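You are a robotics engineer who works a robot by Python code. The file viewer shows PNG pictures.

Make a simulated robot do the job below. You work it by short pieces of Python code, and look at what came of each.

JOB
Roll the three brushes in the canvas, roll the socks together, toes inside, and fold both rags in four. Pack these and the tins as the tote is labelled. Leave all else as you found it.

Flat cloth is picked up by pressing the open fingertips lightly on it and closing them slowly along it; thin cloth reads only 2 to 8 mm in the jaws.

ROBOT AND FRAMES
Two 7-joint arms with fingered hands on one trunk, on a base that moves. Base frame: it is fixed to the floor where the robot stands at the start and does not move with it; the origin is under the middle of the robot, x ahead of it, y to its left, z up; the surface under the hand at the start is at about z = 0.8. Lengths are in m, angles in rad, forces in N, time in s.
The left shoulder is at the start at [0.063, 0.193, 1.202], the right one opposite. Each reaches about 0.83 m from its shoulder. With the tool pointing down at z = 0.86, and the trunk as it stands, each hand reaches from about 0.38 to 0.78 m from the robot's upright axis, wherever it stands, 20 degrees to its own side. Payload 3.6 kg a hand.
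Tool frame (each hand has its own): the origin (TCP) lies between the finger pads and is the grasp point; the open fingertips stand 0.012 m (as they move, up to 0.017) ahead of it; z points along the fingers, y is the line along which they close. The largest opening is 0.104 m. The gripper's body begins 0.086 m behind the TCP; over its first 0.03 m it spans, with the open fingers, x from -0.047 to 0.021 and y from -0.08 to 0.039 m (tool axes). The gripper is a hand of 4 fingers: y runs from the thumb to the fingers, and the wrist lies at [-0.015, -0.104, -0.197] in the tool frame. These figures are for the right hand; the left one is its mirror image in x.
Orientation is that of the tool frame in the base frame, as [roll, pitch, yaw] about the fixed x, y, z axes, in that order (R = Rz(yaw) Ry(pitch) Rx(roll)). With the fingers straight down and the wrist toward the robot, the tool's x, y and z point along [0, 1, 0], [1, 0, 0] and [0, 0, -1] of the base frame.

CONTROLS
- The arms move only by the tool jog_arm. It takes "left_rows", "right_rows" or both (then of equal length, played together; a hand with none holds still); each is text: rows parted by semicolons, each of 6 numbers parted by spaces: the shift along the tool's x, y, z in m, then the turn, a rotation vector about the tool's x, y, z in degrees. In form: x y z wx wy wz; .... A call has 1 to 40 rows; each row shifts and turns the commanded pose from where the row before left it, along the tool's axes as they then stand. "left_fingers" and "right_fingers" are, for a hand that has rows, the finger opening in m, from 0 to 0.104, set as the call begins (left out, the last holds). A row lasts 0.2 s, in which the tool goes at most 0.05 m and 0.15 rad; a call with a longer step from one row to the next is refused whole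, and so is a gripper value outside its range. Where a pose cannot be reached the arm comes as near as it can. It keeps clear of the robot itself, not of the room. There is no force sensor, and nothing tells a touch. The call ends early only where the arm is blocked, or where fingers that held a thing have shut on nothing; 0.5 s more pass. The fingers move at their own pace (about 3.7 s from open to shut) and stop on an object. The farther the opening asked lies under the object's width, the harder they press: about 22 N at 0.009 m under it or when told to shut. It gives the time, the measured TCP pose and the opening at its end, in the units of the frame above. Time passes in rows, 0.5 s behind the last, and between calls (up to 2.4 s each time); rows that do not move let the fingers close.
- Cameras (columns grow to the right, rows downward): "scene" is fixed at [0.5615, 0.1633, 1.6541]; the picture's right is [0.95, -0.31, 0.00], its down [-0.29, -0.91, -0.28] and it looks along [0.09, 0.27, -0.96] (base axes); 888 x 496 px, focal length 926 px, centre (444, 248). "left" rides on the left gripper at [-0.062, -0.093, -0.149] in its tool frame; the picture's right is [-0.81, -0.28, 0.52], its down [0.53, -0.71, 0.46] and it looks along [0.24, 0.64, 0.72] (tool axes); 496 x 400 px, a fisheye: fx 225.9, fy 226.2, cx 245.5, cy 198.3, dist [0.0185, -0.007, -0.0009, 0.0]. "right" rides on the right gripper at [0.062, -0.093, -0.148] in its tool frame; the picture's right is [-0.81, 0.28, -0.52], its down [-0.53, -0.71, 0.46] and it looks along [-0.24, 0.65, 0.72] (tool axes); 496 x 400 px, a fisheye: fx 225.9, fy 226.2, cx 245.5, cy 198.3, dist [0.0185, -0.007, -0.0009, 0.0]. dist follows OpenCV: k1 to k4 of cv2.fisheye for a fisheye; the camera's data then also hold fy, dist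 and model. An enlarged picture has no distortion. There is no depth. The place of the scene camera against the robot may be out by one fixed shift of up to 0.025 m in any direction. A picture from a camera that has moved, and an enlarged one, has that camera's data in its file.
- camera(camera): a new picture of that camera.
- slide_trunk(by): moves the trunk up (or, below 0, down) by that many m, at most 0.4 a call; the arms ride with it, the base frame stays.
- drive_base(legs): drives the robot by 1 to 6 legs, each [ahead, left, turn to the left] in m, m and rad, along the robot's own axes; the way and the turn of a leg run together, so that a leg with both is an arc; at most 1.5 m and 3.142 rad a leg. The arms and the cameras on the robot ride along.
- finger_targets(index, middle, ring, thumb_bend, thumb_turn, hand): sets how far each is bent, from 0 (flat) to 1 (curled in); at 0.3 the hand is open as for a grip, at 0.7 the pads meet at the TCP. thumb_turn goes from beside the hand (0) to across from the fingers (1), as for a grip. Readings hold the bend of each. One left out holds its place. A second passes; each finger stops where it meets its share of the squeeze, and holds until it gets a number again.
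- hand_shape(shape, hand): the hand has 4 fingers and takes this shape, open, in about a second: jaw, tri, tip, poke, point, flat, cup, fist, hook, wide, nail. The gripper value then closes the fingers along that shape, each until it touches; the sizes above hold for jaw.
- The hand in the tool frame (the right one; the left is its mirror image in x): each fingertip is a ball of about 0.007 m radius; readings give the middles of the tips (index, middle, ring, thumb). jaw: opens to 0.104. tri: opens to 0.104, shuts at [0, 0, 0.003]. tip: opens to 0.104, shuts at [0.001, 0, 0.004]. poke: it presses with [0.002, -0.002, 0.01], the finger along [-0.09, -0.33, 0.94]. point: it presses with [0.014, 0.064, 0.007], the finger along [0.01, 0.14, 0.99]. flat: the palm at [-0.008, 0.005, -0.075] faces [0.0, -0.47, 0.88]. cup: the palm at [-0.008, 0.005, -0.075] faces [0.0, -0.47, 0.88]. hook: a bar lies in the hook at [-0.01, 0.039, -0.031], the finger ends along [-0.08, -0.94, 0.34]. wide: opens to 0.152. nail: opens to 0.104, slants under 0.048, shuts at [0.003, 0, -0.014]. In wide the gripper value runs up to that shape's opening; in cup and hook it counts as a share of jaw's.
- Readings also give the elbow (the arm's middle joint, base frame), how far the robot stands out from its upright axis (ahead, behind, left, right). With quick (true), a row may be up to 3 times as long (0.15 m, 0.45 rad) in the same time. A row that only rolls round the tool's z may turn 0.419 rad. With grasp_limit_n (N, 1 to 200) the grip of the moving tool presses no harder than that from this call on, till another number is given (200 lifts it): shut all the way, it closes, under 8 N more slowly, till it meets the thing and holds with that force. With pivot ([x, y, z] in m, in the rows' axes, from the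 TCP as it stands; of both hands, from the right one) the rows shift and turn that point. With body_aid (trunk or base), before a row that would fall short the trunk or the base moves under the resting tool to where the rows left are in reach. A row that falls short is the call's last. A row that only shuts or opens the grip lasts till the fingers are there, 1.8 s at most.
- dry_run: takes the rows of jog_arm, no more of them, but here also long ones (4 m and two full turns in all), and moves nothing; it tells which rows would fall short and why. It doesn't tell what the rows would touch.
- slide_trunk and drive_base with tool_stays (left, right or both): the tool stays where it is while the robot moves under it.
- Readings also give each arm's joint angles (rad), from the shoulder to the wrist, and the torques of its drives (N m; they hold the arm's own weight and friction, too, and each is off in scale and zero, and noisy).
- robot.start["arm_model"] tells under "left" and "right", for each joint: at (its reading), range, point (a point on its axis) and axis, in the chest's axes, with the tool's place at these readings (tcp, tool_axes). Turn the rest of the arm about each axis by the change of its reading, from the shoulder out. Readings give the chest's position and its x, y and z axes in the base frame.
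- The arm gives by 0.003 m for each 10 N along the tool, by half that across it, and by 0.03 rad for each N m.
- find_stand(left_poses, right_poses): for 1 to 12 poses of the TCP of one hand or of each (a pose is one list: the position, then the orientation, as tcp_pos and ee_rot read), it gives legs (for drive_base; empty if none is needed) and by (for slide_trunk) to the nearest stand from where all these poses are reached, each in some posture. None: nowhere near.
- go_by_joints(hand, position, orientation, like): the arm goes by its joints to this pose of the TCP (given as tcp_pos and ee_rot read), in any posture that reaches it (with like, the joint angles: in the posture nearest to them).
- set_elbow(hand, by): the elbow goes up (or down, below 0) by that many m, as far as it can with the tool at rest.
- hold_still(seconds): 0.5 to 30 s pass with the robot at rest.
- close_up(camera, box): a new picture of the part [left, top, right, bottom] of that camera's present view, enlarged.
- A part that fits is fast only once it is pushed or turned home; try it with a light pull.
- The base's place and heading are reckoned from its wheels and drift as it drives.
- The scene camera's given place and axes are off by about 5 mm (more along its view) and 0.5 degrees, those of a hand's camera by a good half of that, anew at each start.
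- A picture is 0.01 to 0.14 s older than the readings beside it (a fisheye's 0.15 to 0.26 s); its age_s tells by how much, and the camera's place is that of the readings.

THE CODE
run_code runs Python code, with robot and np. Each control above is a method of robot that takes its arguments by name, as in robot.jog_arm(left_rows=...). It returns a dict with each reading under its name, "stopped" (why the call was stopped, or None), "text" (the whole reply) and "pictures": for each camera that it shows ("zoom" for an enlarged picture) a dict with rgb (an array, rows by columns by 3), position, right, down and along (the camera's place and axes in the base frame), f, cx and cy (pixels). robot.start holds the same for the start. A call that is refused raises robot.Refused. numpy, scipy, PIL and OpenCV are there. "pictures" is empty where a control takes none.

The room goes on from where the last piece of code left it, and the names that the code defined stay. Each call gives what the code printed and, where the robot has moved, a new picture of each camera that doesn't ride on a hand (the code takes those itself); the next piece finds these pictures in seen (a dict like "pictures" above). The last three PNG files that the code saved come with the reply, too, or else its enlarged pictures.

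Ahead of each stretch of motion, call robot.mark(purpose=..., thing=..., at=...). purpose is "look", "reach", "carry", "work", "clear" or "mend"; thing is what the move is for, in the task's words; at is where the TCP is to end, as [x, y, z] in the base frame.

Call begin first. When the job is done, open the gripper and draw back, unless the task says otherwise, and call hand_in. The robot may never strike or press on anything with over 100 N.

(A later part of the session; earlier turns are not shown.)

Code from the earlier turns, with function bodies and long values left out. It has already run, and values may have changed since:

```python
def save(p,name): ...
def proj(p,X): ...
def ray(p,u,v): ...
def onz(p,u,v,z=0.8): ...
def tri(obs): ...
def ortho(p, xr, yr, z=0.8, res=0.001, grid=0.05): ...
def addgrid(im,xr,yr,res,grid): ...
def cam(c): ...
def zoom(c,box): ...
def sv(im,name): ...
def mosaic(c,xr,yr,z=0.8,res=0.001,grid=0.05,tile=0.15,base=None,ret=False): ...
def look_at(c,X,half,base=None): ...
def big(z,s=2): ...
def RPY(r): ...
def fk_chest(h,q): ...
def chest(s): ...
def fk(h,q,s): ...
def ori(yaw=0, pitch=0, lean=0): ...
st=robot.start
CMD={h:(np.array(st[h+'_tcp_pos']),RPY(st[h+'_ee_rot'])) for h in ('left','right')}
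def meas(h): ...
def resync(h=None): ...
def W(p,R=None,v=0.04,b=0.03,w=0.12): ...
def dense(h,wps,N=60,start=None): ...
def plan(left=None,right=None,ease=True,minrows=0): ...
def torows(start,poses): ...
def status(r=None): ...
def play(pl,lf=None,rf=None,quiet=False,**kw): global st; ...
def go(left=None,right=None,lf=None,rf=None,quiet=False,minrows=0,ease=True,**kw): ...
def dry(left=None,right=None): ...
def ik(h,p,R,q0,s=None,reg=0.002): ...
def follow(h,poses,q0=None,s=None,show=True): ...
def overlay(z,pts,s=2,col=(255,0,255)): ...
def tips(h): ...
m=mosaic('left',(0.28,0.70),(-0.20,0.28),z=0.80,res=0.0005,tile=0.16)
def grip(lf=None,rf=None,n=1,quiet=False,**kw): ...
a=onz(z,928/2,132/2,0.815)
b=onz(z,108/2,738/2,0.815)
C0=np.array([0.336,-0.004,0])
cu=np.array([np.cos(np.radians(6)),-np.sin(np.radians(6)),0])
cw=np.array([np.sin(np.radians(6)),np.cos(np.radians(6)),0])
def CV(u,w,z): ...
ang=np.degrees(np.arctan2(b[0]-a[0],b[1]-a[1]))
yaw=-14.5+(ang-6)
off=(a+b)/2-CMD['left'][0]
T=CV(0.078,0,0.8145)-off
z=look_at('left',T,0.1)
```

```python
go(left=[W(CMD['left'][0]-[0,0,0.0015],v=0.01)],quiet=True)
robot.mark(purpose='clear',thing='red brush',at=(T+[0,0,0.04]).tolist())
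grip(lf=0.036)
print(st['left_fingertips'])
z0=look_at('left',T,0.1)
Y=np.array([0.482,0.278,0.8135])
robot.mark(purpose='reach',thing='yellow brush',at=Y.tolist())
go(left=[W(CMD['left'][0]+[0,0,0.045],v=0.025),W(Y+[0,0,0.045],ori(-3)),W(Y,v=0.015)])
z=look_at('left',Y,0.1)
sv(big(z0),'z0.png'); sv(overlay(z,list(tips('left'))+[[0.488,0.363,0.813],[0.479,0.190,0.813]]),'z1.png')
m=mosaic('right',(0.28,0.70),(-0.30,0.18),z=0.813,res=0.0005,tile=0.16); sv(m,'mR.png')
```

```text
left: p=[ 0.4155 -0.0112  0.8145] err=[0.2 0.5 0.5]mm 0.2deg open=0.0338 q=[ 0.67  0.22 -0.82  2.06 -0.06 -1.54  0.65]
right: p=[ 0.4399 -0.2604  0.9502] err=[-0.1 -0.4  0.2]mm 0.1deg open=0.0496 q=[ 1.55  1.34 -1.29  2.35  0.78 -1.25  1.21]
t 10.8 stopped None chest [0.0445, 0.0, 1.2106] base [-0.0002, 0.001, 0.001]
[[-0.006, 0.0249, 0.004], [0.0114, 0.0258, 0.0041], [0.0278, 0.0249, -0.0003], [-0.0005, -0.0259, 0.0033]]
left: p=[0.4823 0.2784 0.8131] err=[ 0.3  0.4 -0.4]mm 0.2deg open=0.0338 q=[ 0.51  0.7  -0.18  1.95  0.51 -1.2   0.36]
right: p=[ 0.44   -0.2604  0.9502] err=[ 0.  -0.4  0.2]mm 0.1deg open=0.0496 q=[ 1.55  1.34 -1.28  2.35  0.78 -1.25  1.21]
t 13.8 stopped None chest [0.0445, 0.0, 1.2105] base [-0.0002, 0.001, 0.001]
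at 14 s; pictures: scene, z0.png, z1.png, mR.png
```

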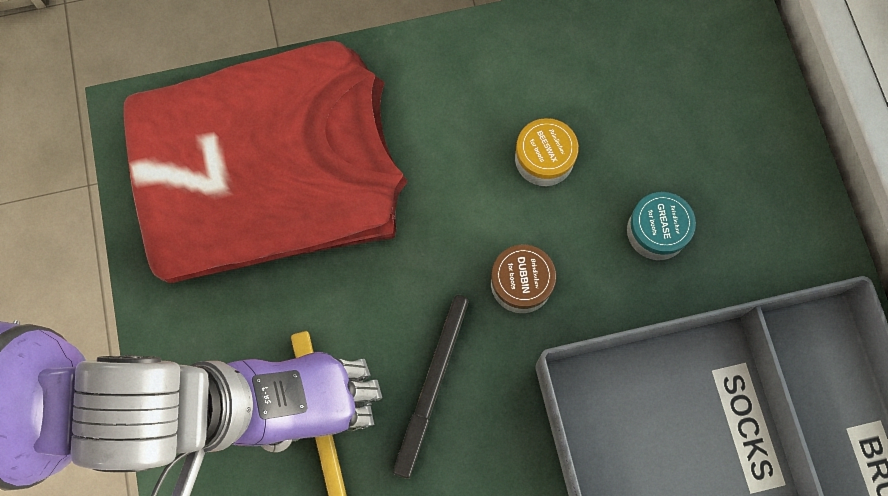

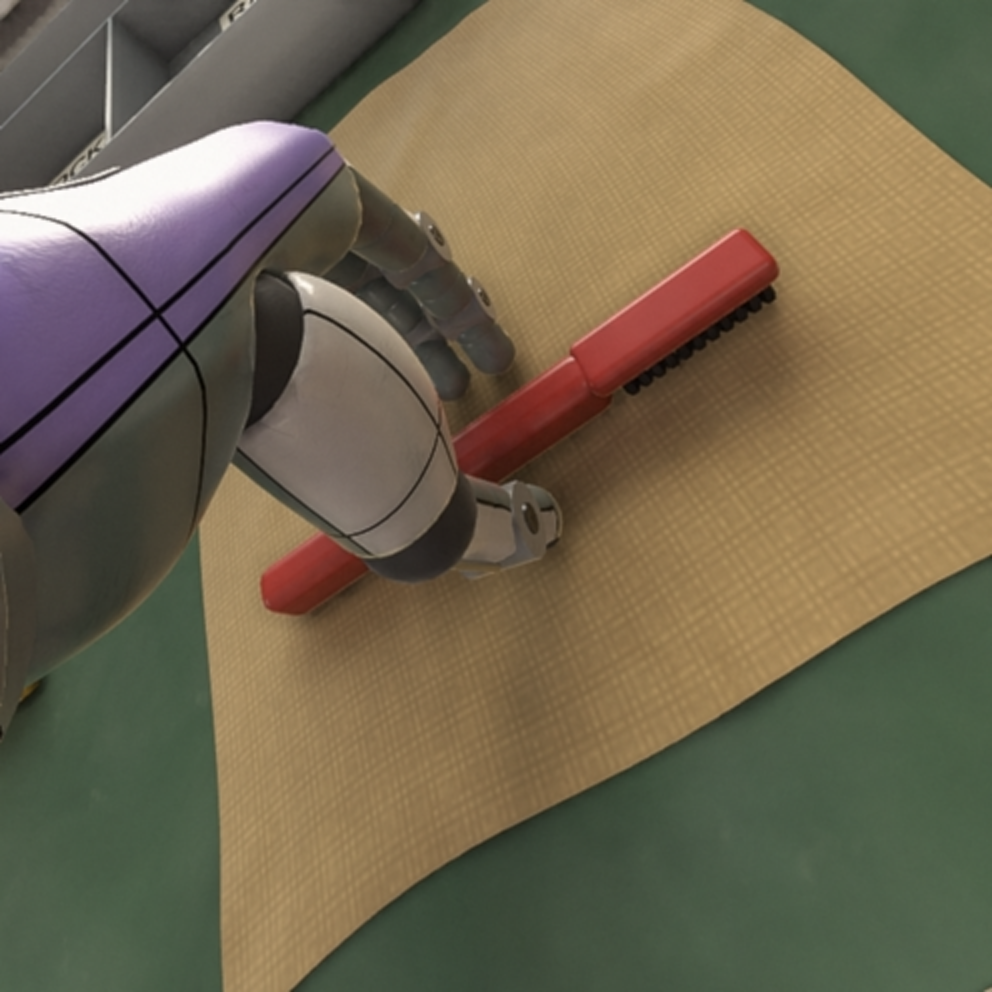

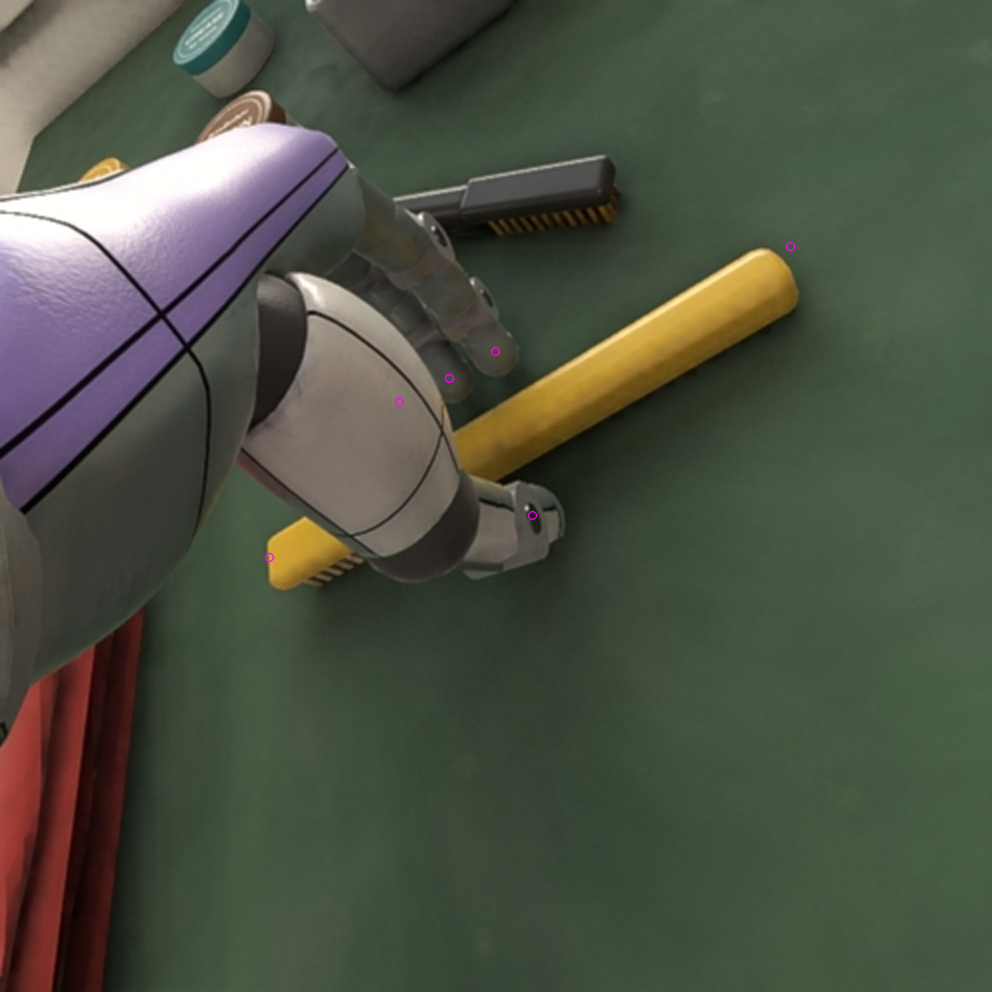

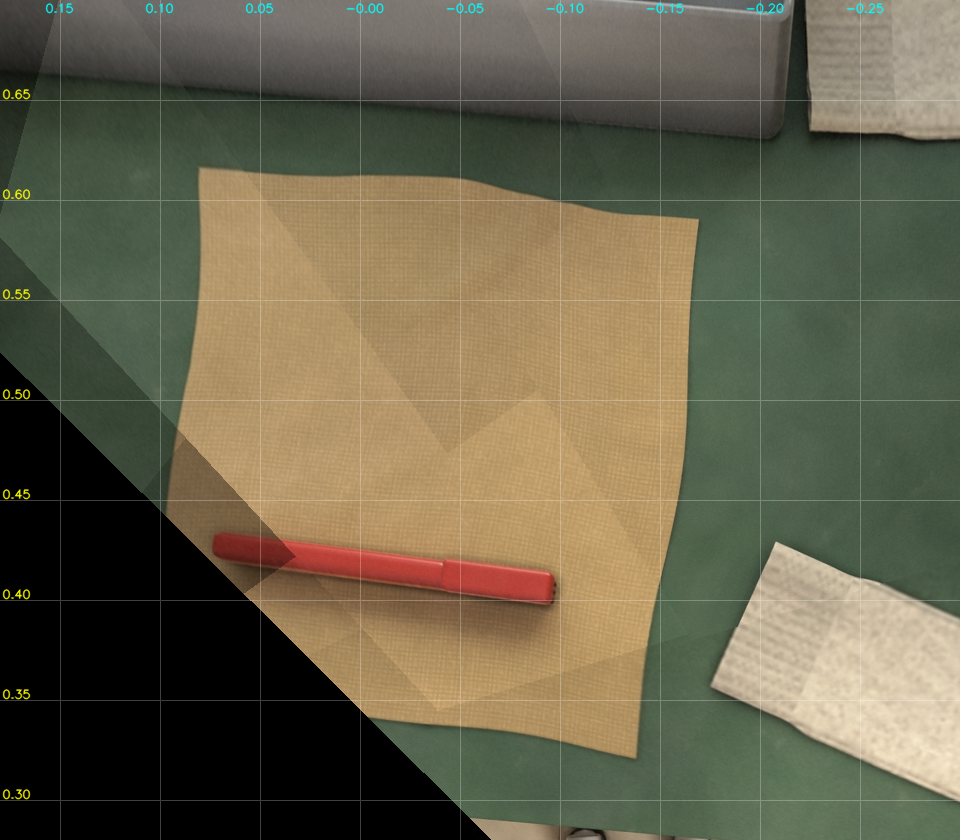

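```python
grip(lf=0.0,grasp_limit_n=10)
print(st['left_fingertips'])
T=CV(0.0985,0.001,0.8265)
robot.mark(purpose='carry',thing='yellow brush',at=T.tolist())
go(left=[W(CMD['left'][0]+[0,0,0.045],v=0.025),W(T+[0,0,0.03],ori(-11)),W(T+[0,0,0.004],v=0.015)])
print(st['left_fingertips'])
z=look_at('left',T,0.1); sv(big(z),'z1.png')
m=mosaic('right',(0.33,0.53),(-0.15,0.15),z=0.83,res=0.0004,tile=0.15); sv(m,'mR.png')
```

```text
left: p=[0.4822 0.2783 0.8132] err=[ 0.2  0.3 -0.3]mm 0.1deg open=0.0084 q=[ 0.51  0.7  -0.18  1.96  0.51 -1.2   0.36]
right: p=[ 0.4399 -0.2604  0.9502] err=[-0.1 -0.4  0.2]mm 0.1deg open=0.0496 q=[ 1.55  1.34 -1.28  2.35  0.78 -1.25  1.21]
t 15.4 stopped None chest [0.0445, 0.0, 1.2104] base [-0.0002, 0.001, 0.001]
[[-0.0059, 0.0124, 0.0049], [0.0105, 0.0112, 0.004], [0.0279, 0.0092, 0.0014], [-0.0011, -0.0125, 0.0026]]
left: p=[ 0.4339 -0.0133  0.8309] err=[-0.2  0.   0.4]mm 0.2deg open=0.0084 q=[ 0.78  0.23 -0.84  2.03 -0.   -1.58  0.7 ]
right: p=[ 0.4398 -0.2604  0.9501] err=[-0.2 -0.4  0.1]mm 0.1deg open=0.0496 q=[ 1.55  1.34 -1.29  2.35  0.78 -1.25  1.21]
t 18.1 stopped None chest [0.0442, -0.0001, 1.2112] base [-0.0002, 0.001, 0.001]
[[-0.0055, 0.0114, 0.0033], [0.0114, 0.0098, 0.0039], [0.0272, 0.0094, 0.0017], [-0.0006, -0.0133, 0.0031]]
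at 18 s; pictures: scene, z1.png, mR.png
```

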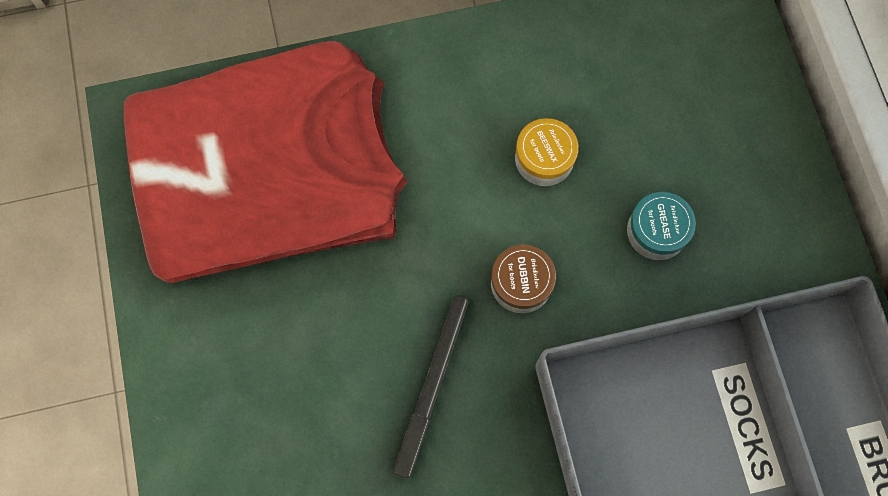

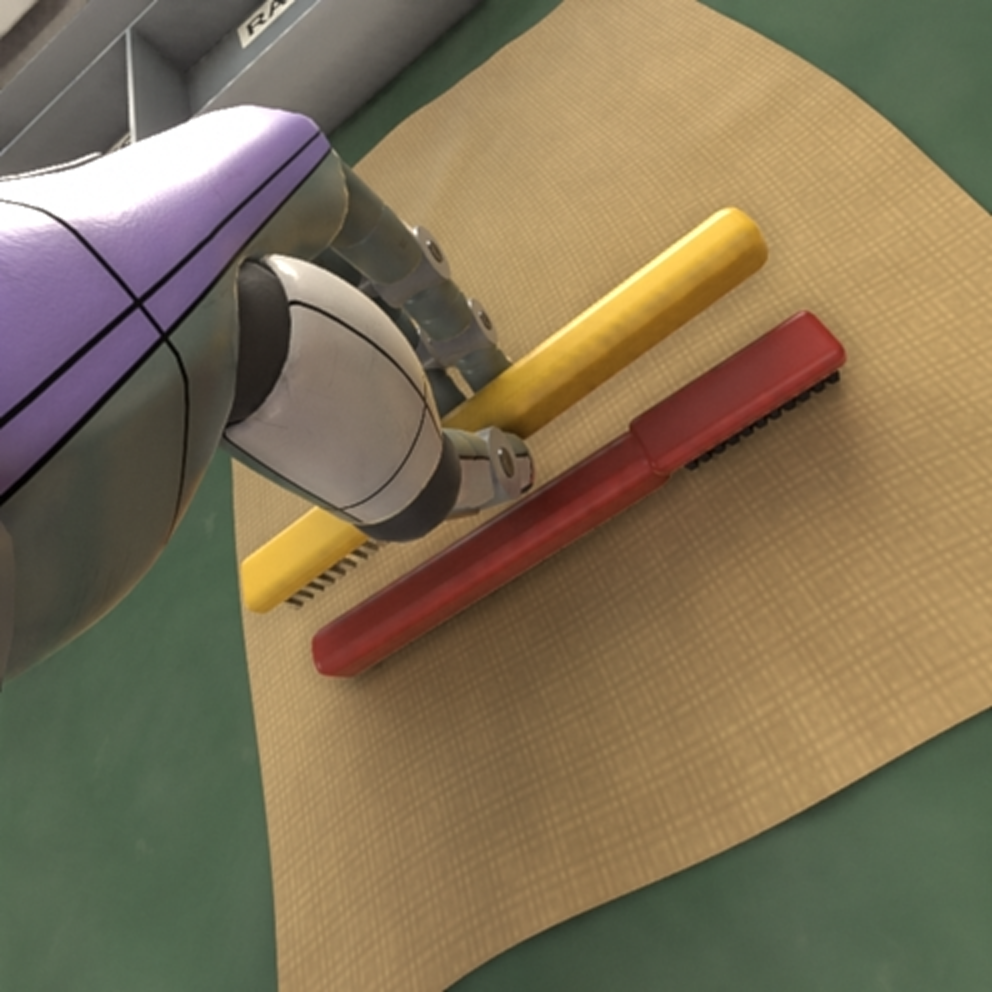

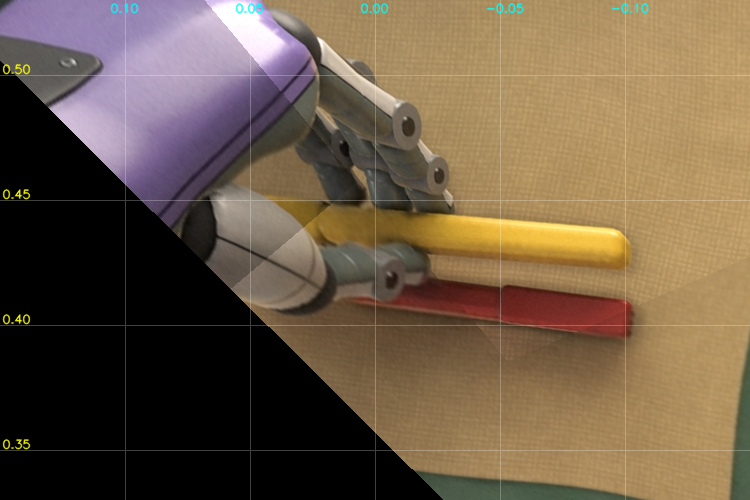

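```python
go(left=[W(T+[-0.003,0,-0.001],ori(-12),v=0.01)],quiet=True)
robot.mark(purpose='clear',thing='yellow brush',at=(T+[0,0,0.04]).tolist())
grip(lf=0.036,quiet=True)
z0=look_at('left',T,0.1)
B=np.array([0.587,0.281,0.8135])
robot.mark(purpose='reach',thing='black brush',at=B.tolist())
go(left=[W(CMD['left'][0]+[0,0,0.04],v=0.025),W(B+[0,0,0.05],ori(-36)),W(B,v=0.015)])
z=look_at('left',B,0.1)
sv(big(z0),'z0.png'); sv(overlay(z,list(tips('left'))),'z1.png')
m=mosaic('right',(0.33,0.53),(-0.15,0.15),z=0.813,res=0.0004,tile=0.15); sv(m,'mR.png')
```

```text
left: p=[0.587  0.281  0.8139] err=[0.  0.  0.4]mm 0.2deg open=0.0353 q=[ 1.01  0.66 -0.41  1.29  1.09 -1.1  -0.55]
right: p=[ 0.44   -0.2604  0.9503] err=[ 0.  -0.4  0.3]mm 0.1deg open=0.0496 q=[ 1.55  1.34 -1.29  2.35  0.78 -1.25  1.21]
t 24.1 stopped None chest [0.0443, 0.0, 1.2112] base [-0.0002, 0.001, 0.001]
at 24 s; pictures: scene, z0.png, z1.png, mR.png
```

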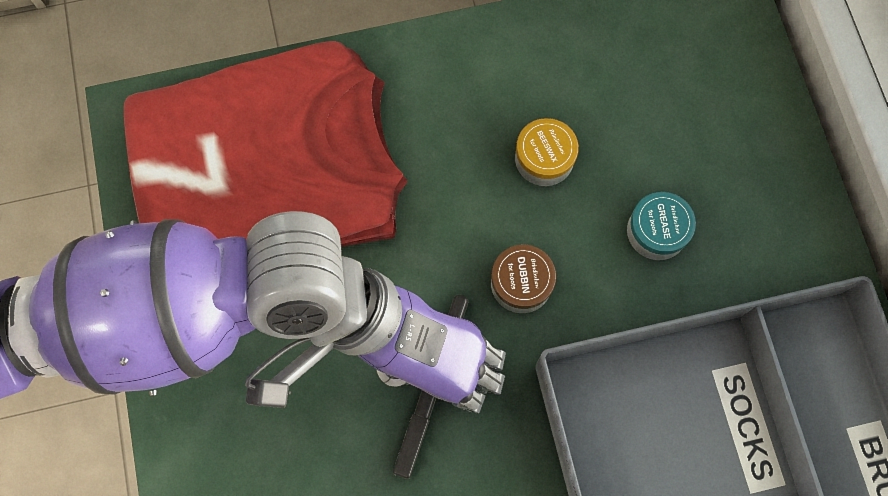

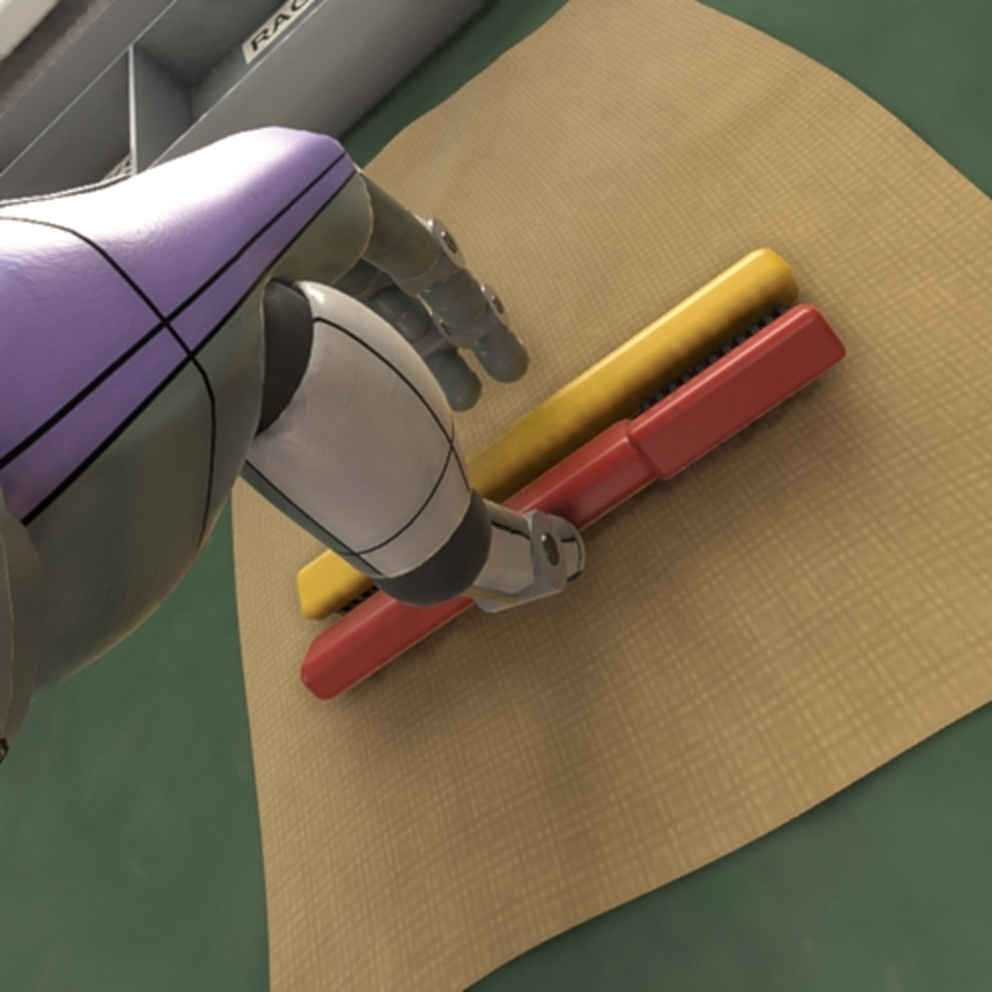

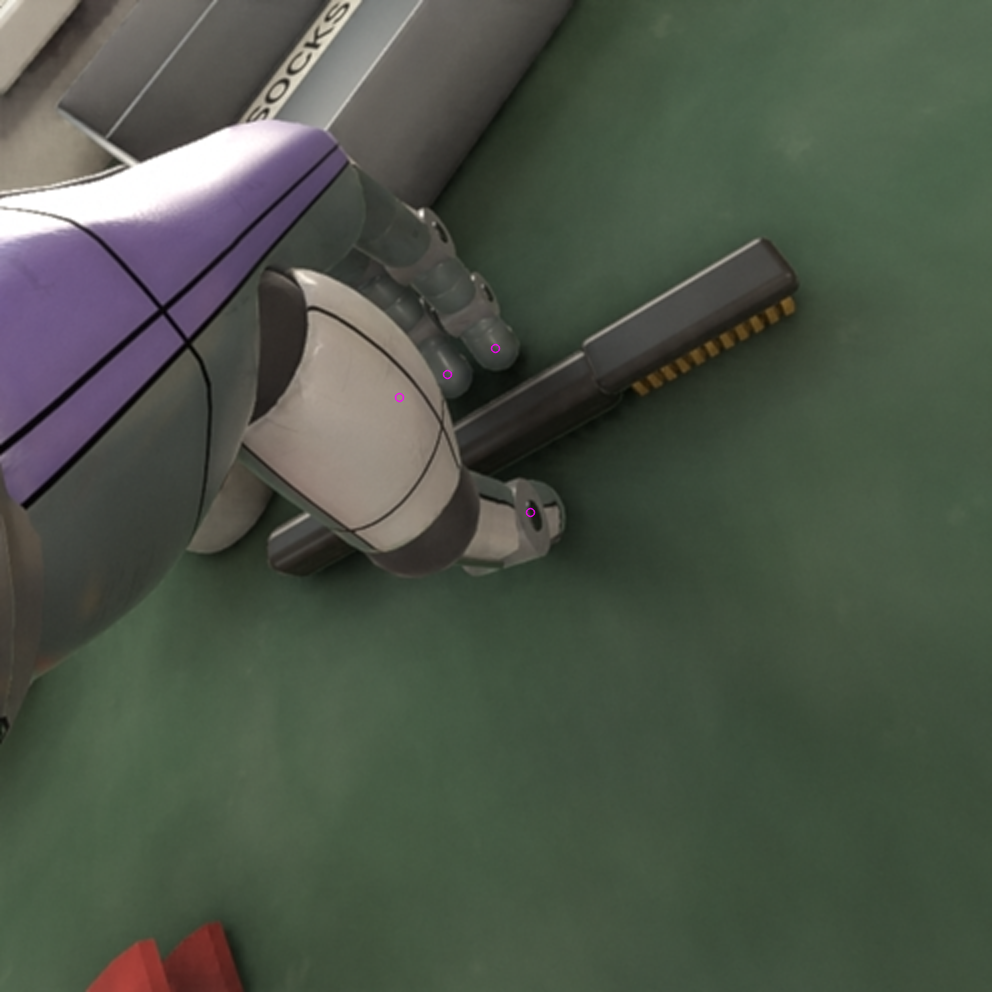

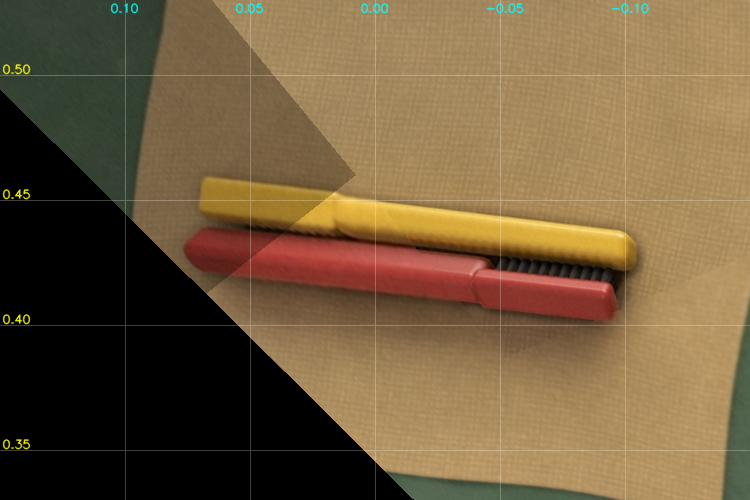

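```python
grip(lf=0.0,grasp_limit_n=10,quiet=True)
print(st['left_fingertips'])
T=np.array([0.4285,-0.013,0.8315])
robot.mark(purpose='carry',thing='black brush',at=T.tolist())
go(left=[W(CMD['left'][0]+[-0.01,-0.005,0.05],v=0.025),W(T+[0,0,0.03],ori(-12)),W(T+[0,0,0.004],v=0.015)])
print(st['left_fingertips'])
z=look_at('left',T,0.1); sv(big(z),'z1.png')
m=mosaic('right',(0.33,0.53),(-0.15,0.15),z=0.83,res=0.0004,tile=0.15); sv(m,'mR.png')
```

```text
[[-0.0068, 0.0108, 0.004], [0.0103, 0.0103, 0.0031], [0.0281, 0.0079, -0.0007], [-0.001, -0.015, 0.0027]]
left: p=[ 0.4283 -0.0125  0.836 ] err=[-0.2  0.5  0.5]mm 0.3deg open=0.0097 q=[ 0.78  0.24 -0.84  2.06  0.01 -1.6   0.7 ]
right: p=[ 0.44   -0.2604  0.9502] err=[ 0.  -0.4  0.2]mm 0.1deg open=0.0496 q=[ 1.55  1.34 -1.29  2.35  0.78 -1.25  1.21]
t 29.0 stopped None chest [0.0444, 0.0, 1.2111] base [-0.0002, 0.001, 0.001]
[[-0.0061, 0.0101, 0.004], [0.0117, 0.0106, 0.0037], [0.0269, 0.0089, 0.0003], [0.0007, -0.0144, 0.0025]]
at 29 s; pictures: scene, z1.png, mR.png
```

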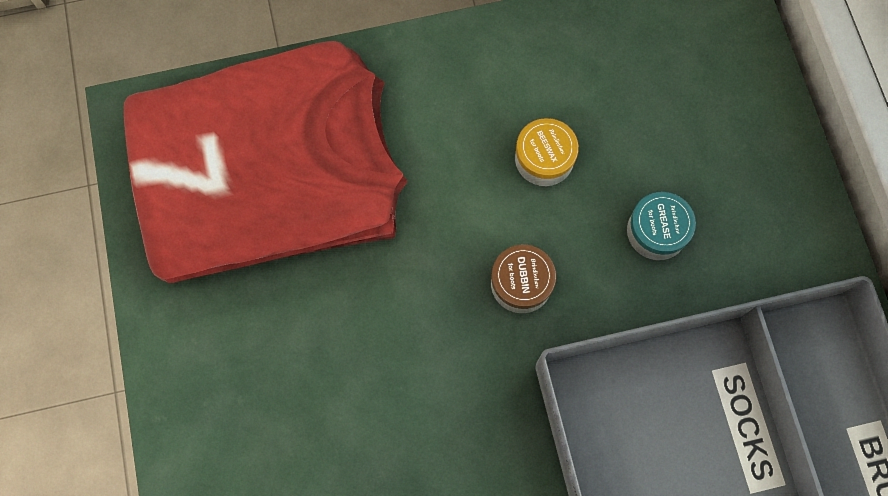

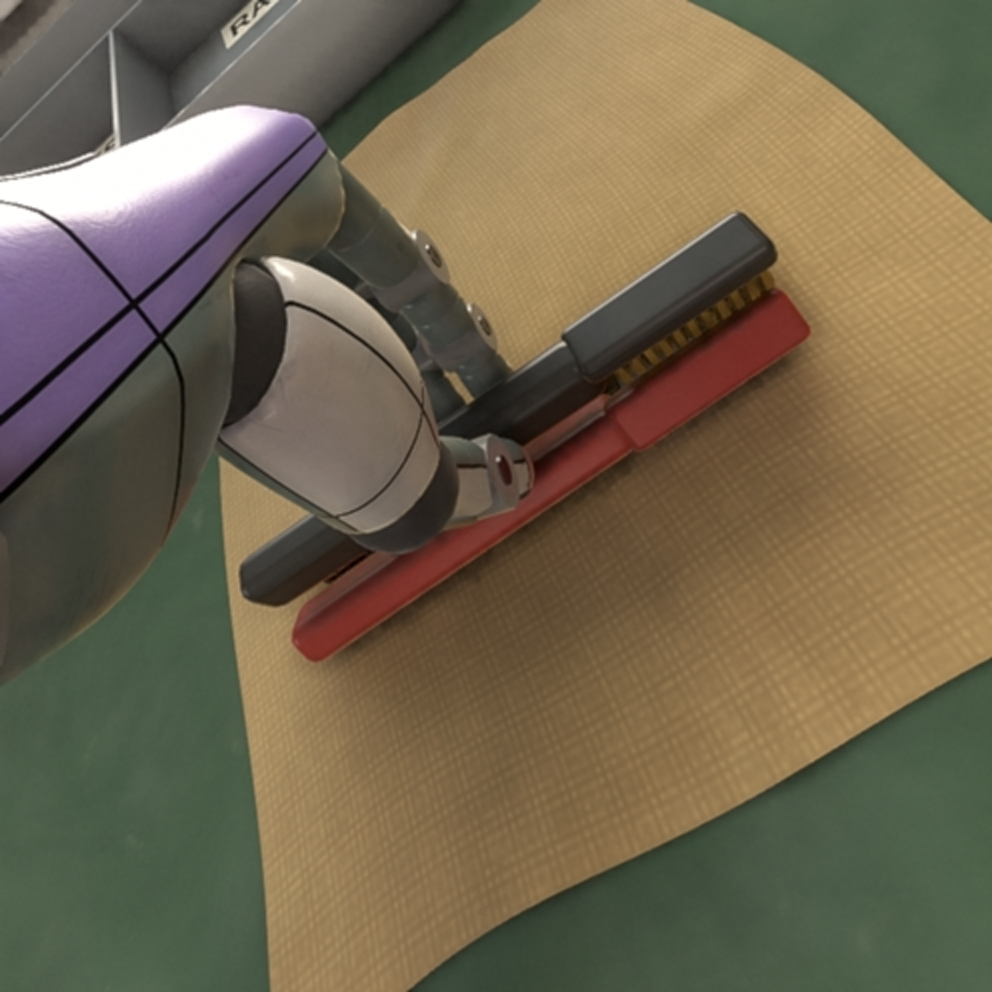

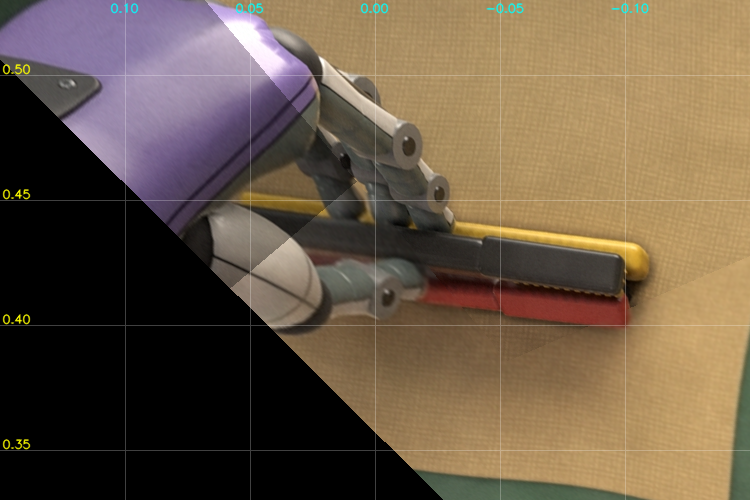

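```python
go(left=[W(T+[0,0,0.0],v=0.01)],quiet=True)
robot.mark(purpose='clear',thing='black brush',at=(T+[0,0,0.03]).tolist())
grip(lf=0.032,quiet=True)
PL=CV(0.020,0.092,0.8105); PR=CV(0.022,-0.092,0.8105); print(PL,PR)
robot.mark(purpose='reach',thing='canvas',at=PL.tolist())
Lw=[W(CMD['left'][0]+[0,0,0.03],v=0.02,b=0.02),W(PL+[0.01,0,0.045],ori(-6),b=0.02),W(PL+[0,0,0.008],v=0.015)]
Rw=[W([0.41,-0.22,0.92]),W(PR+[0.01,-0.02,0.045],ori(-6),b=0.02),W(PR+[0,0,0.008],v=0.015)]
r=dry(Lw,Rw)
```

```text
[0.36550706 0.08540545 0.8105    ] [ 0.34826286 -0.09779564  0.8105    ]
every row is in reach
left fingertips at the last pose, as now bent (base frame): [[0.388, 0.077, 0.815], [0.389, 0.094, 0.815], [0.391, 0.111, 0.819], [0.342, 0.088, 0.816]]
right fingertips at the last pose, as now bent (base frame): [[0.381, -0.095, 0.815], [0.379, -0.112, 0.815], [0.378, -0.128, 0.819], [0.316, -0.095, 0.816]]
at 31 s; pictures: scene
```

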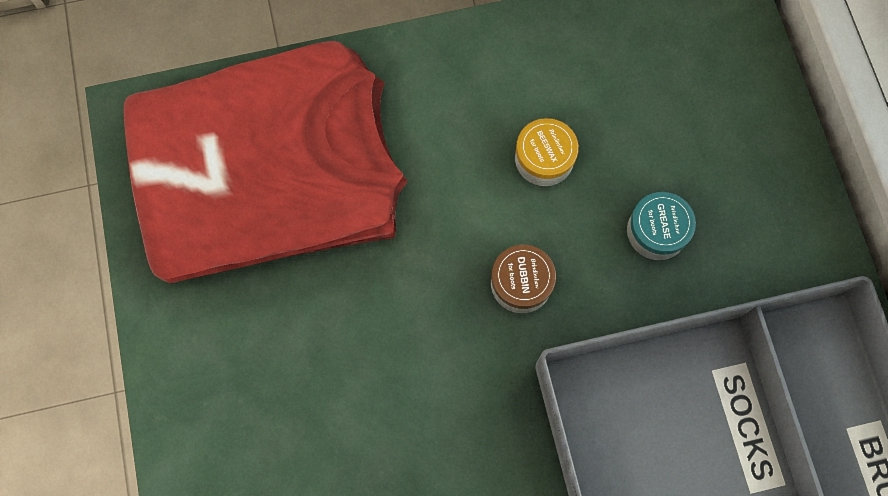

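```python
go(Lw,Rw,rf=0.03)
z=look_at('left',PL+[0.02,-0.03,0],0.1); sv(big(z),'z0.png')
z=look_at('right',PR+[0.02,0.03,0],0.1); sv(big(z),'z1.png')
print(tips('left').round(4),tips('right').round(4))
```

```text
left: p=[0.3656 0.0855 0.8191] err=[0.1 0.1 0.6]mm 0.3deg open=0.0317 q=[ 0.5   0.52 -0.73  2.35 -0.02 -1.54  0.78]
right: p=[ 0.3482 -0.0982  0.8185] err=[-0.1 -0.4  0. ]mm 0.1deg open=0.0296 q=[ 1.24  0.78 -1.61  2.39  0.13 -1.67  1.69]
t 33.3 stopped None chest [0.0445, 0.0, 1.2106] base [-0.0002, 0.001, 0.001]
[[0.3884 0.0767 0.8152]
 [0.3894 0.0945 0.8154]
 [0.3911 0.1111 0.8196]
 [0.3416 0.0881 0.816 ]] [[ 0.3707 -0.0946  0.8148]
 [ 0.3694 -0.1117  0.8146]
 [ 0.3683 -0.1278  0.8187]
 [ 0.3256 -0.0954  0.8159]]
at 33 s; pictures: scene, z0.png, z1.png
```

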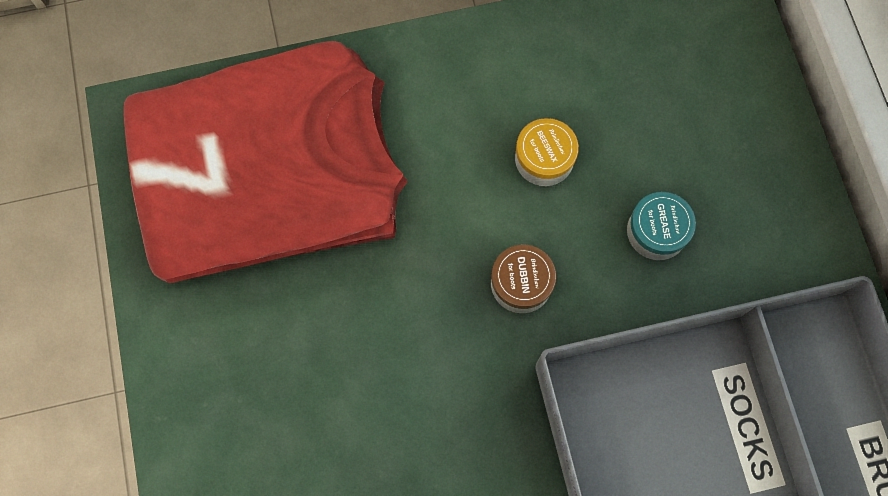

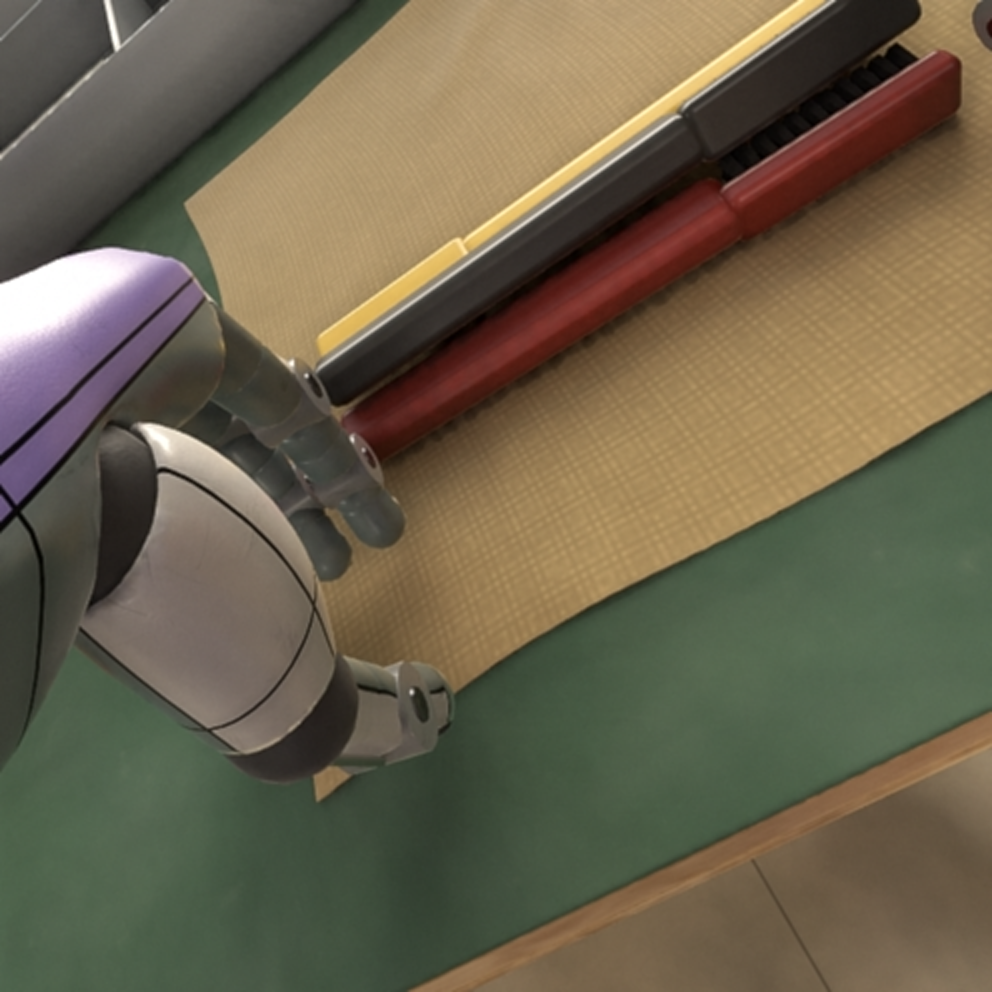

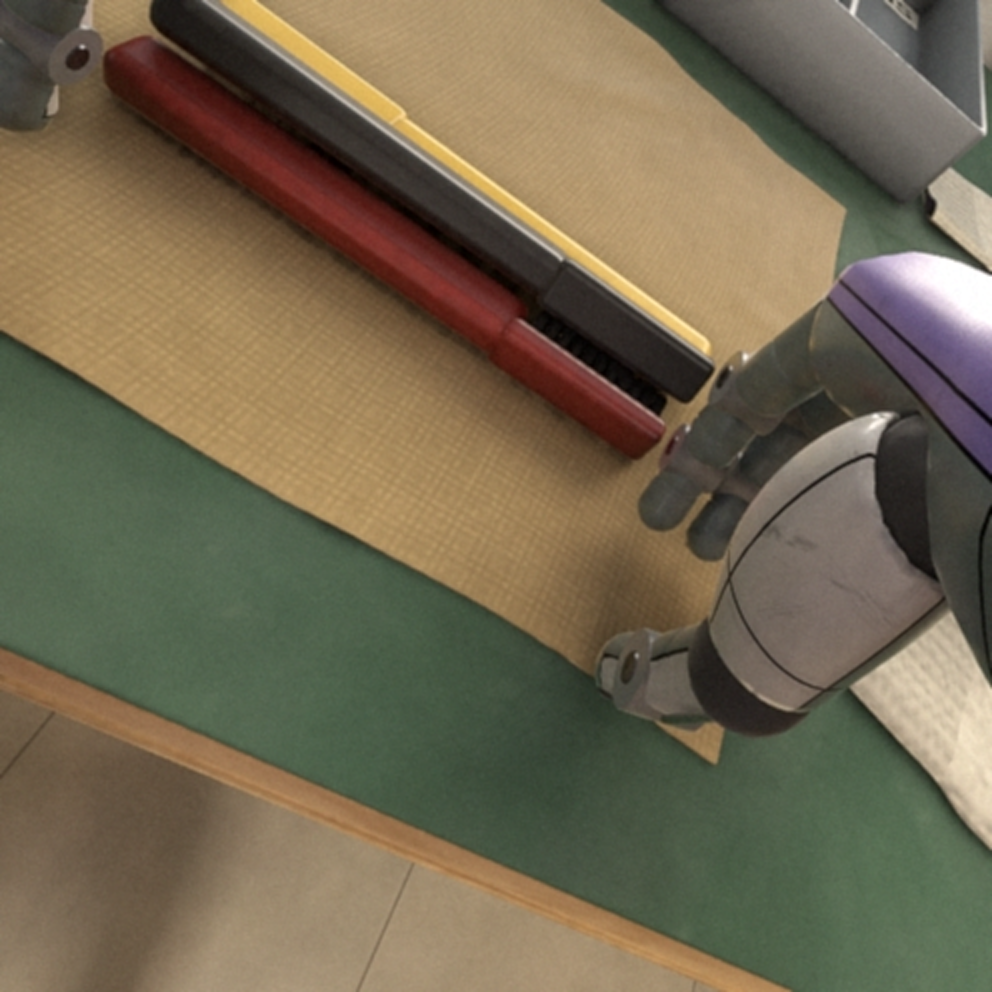

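```python
tq0={h:np.array(st[h+'_joint torques']) for h in CMD}
go([W(PL+[0.001,0,-0.001],ori(-6,1.2),v=0.006)],[W(PR+[0.001,0,-0.001],ori(-6,1.2),v=0.006)])
print(tips('left').round(4),tips('right').round(4),st['left_bend'],st['right_bend'])
for h in CMD: print(np.array(st[h+'_joint torques'])-tq0[h])
```

```text
left: p=[0.366  0.0854 0.8128] err=[-0.5 -0.   3.3]mm 0.3deg open=0.0321 q=[ 0.48  0.53 -0.73  2.34 -0.04 -1.5   0.79]
right: p=[ 0.3482 -0.0974  0.8125] err=[-1.1  0.4  3. ]mm 0.3deg open=0.0302 q=[ 1.23  0.78 -1.62  2.38  0.1  -1.66  1.69]
t 34.2 stopped None chest [0.0436, 0.0, 1.2109] base [-0.0002, 0.001, 0.001]
[[0.3888 0.0766 0.8093]
 [0.3899 0.0944 0.8094]
 [0.3915 0.111  0.8136]
 [0.3421 0.088  0.8093]] [[ 0.3707 -0.0938  0.8092]
 [ 0.3695 -0.1108  0.8089]
 [ 0.3684 -0.1269  0.813 ]
 [ 0.3255 -0.0965  0.8087]] [0.57, 0.58, 0.58, 0.57, 1.0] [0.59, 0.59, 0.58, 0.59, 1.0]
[-2.02  0.54 -1.17 -1.29  0.39 -0.47 -0.06]
[-1.95 -0.89 -1.54 -1.95  0.44  0.02 -0.06]
at 34 s; pictures: scene
```

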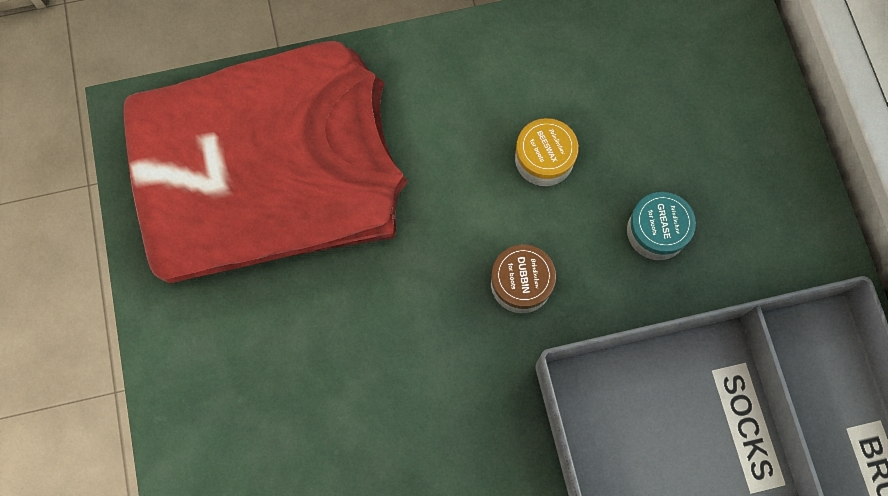

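```python
pl={h:[(CMD[h][0]+[0,0,0.0012],CMD[h][1])]*9 for h in CMD}
play(pl,0.0,0.0,grasp_limit_n=15)
print(st['left_fingertips'],st['right_fingertips'])
z=look_at('left',PL+[0.0,-0.02,0],0.07); sv(big(z),'z0.png')
z=look_at('right',PR+[0.0,0.02,0],0.07); sv(big(z),'z1.png')
```

```text
left: p=[0.3651 0.0856 0.8136] err=[-1.4  0.2  2.9]mm 0.4deg open=0.0 q=[ 0.48  0.53 -0.73  2.34 -0.04 -1.5   0.78]
right: p=[ 0.3472 -0.0962  0.814 ] err=[-2.1  1.6  3.3]mm 0.4deg open=0.0 q=[ 1.23  0.77 -1.62  2.38  0.09 -1.66  1.69]
t 36.5 stopped None chest [0.0432, 0.0001, 1.2107] base [-0.0002, 0.001, 0.001]
[[-0.0058, -0.0016, 0.0017], [0.0106, -0.0021, 0.0027], [0.0277, -0.0003, 0.0003], [0.0011, -0.0077, 0.0043]] [[0.0054, -0.0006, 0.0028], [-0.0114, -0.0009, 0.0045], [-0.0274, -0.0007, 0.0008], [-0.0011, -0.0102, 0.0053]]
at 37 s; pictures: scene, z0.png, z1.png
```

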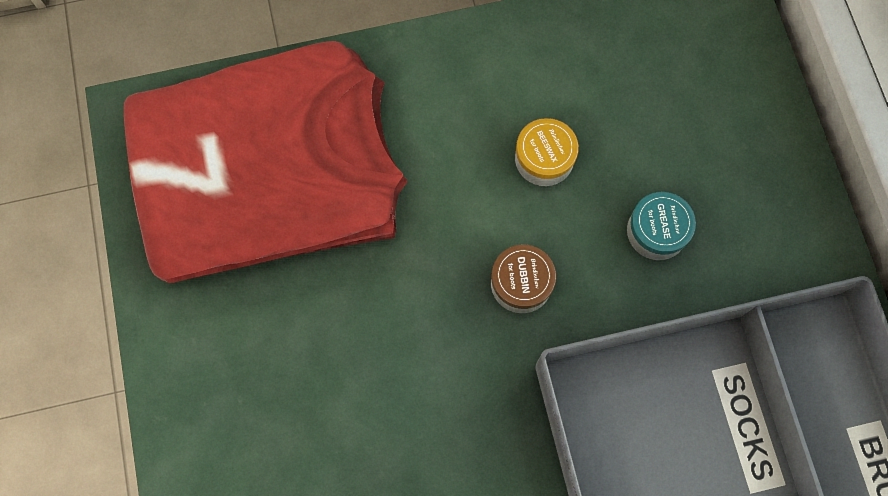

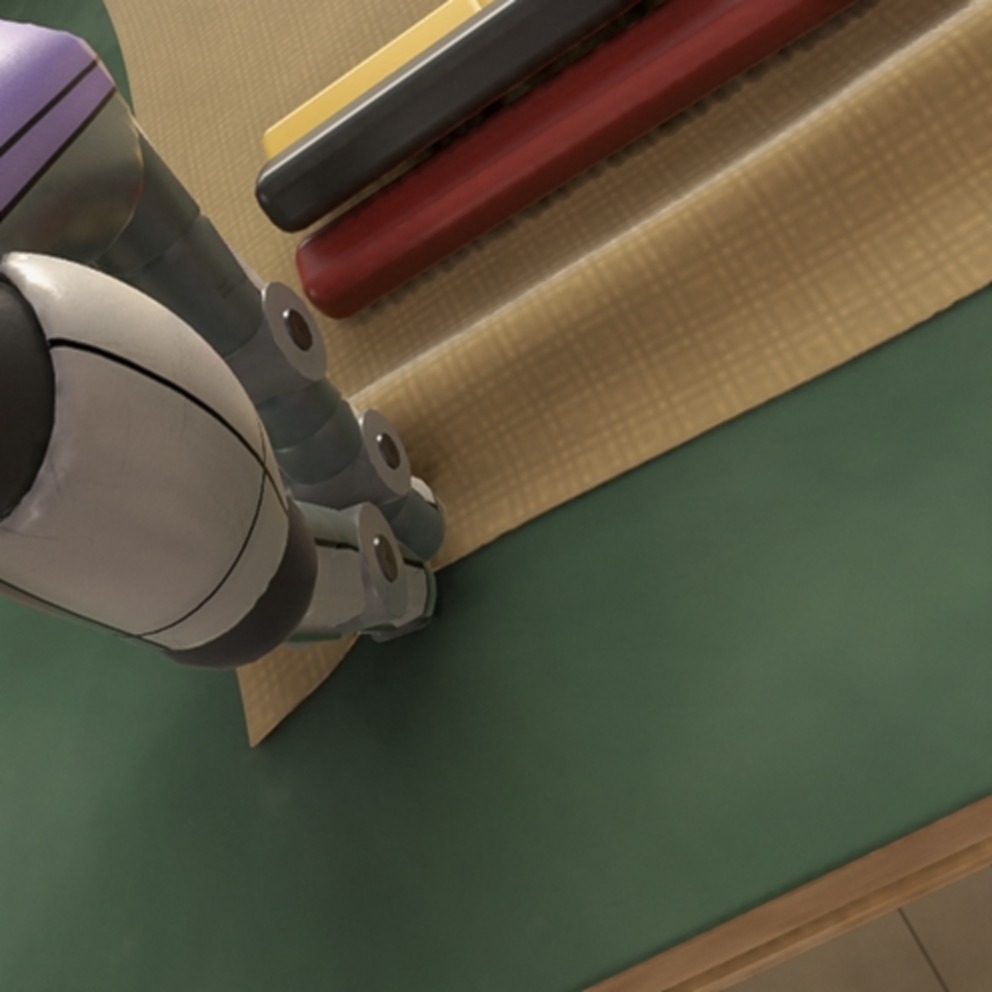

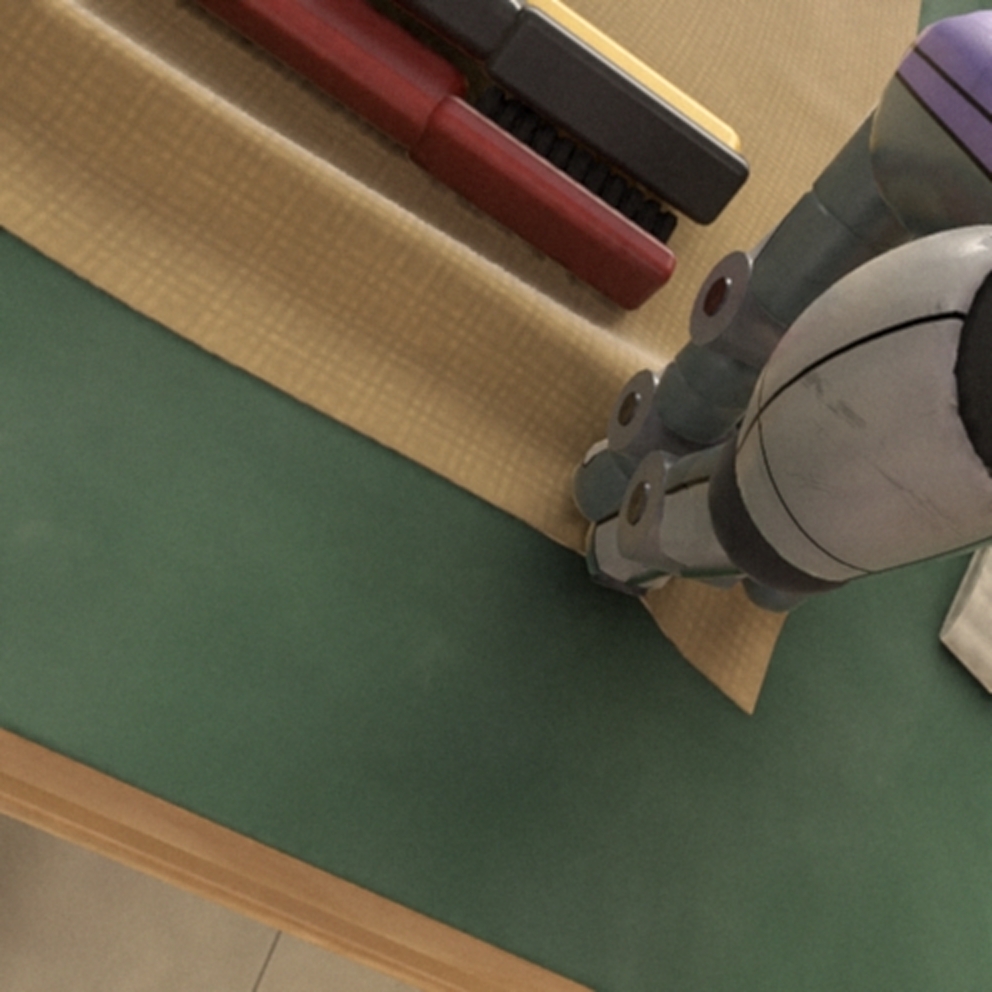

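```python
robot.mark(purpose='mend',thing='canvas',at=(PL+[0.018,0,0]).tolist())
go([W(PL+[0.0,0,0.012],v=0.01,b=0.004),W(PL+[0.006,0,0.028],ori(-6,-1),v=0.01)],[W(PR+[0.0,0,0.012],v=0.01,b=0.004),W(PR+[0.006,0,0.028],ori(-6,-1),v=0.01)],lf=0.04,rf=0.04)
zl=look_at('left',CV(0.04,0.03,0.81),0.09); sv(big(zl),'z0.png')
zr=look_at('right',CV(0.04,-0.03,0.81),0.09); sv(big(zr),'z1.png')
m=mosaic('right',(0.30,0.50),(-0.17,0.13),z=0.802,res=0.0004,tile=0.1); sv(m,'mR.png')
```

```text
left: p=[0.3713 0.0857 0.8388] err=[-0.2  0.3  0.3]mm 0.3deg open=0.0395 q=[ 0.55  0.5  -0.7   2.38  0.04 -1.62  0.75]
right: p=[ 0.3537 -0.0982  0.8383] err=[-0.6 -0.4 -0.2]mm 0.1deg open=0.0382 q=[ 1.29  0.78 -1.57  2.42  0.23 -1.7   1.67]
t 38.3 stopped None chest [0.0444, -0.0001, 1.2104] base [-0.0002, 0.001, 0.001]
at 38 s; pictures: scene, z0.png, z1.png, mR.png
```

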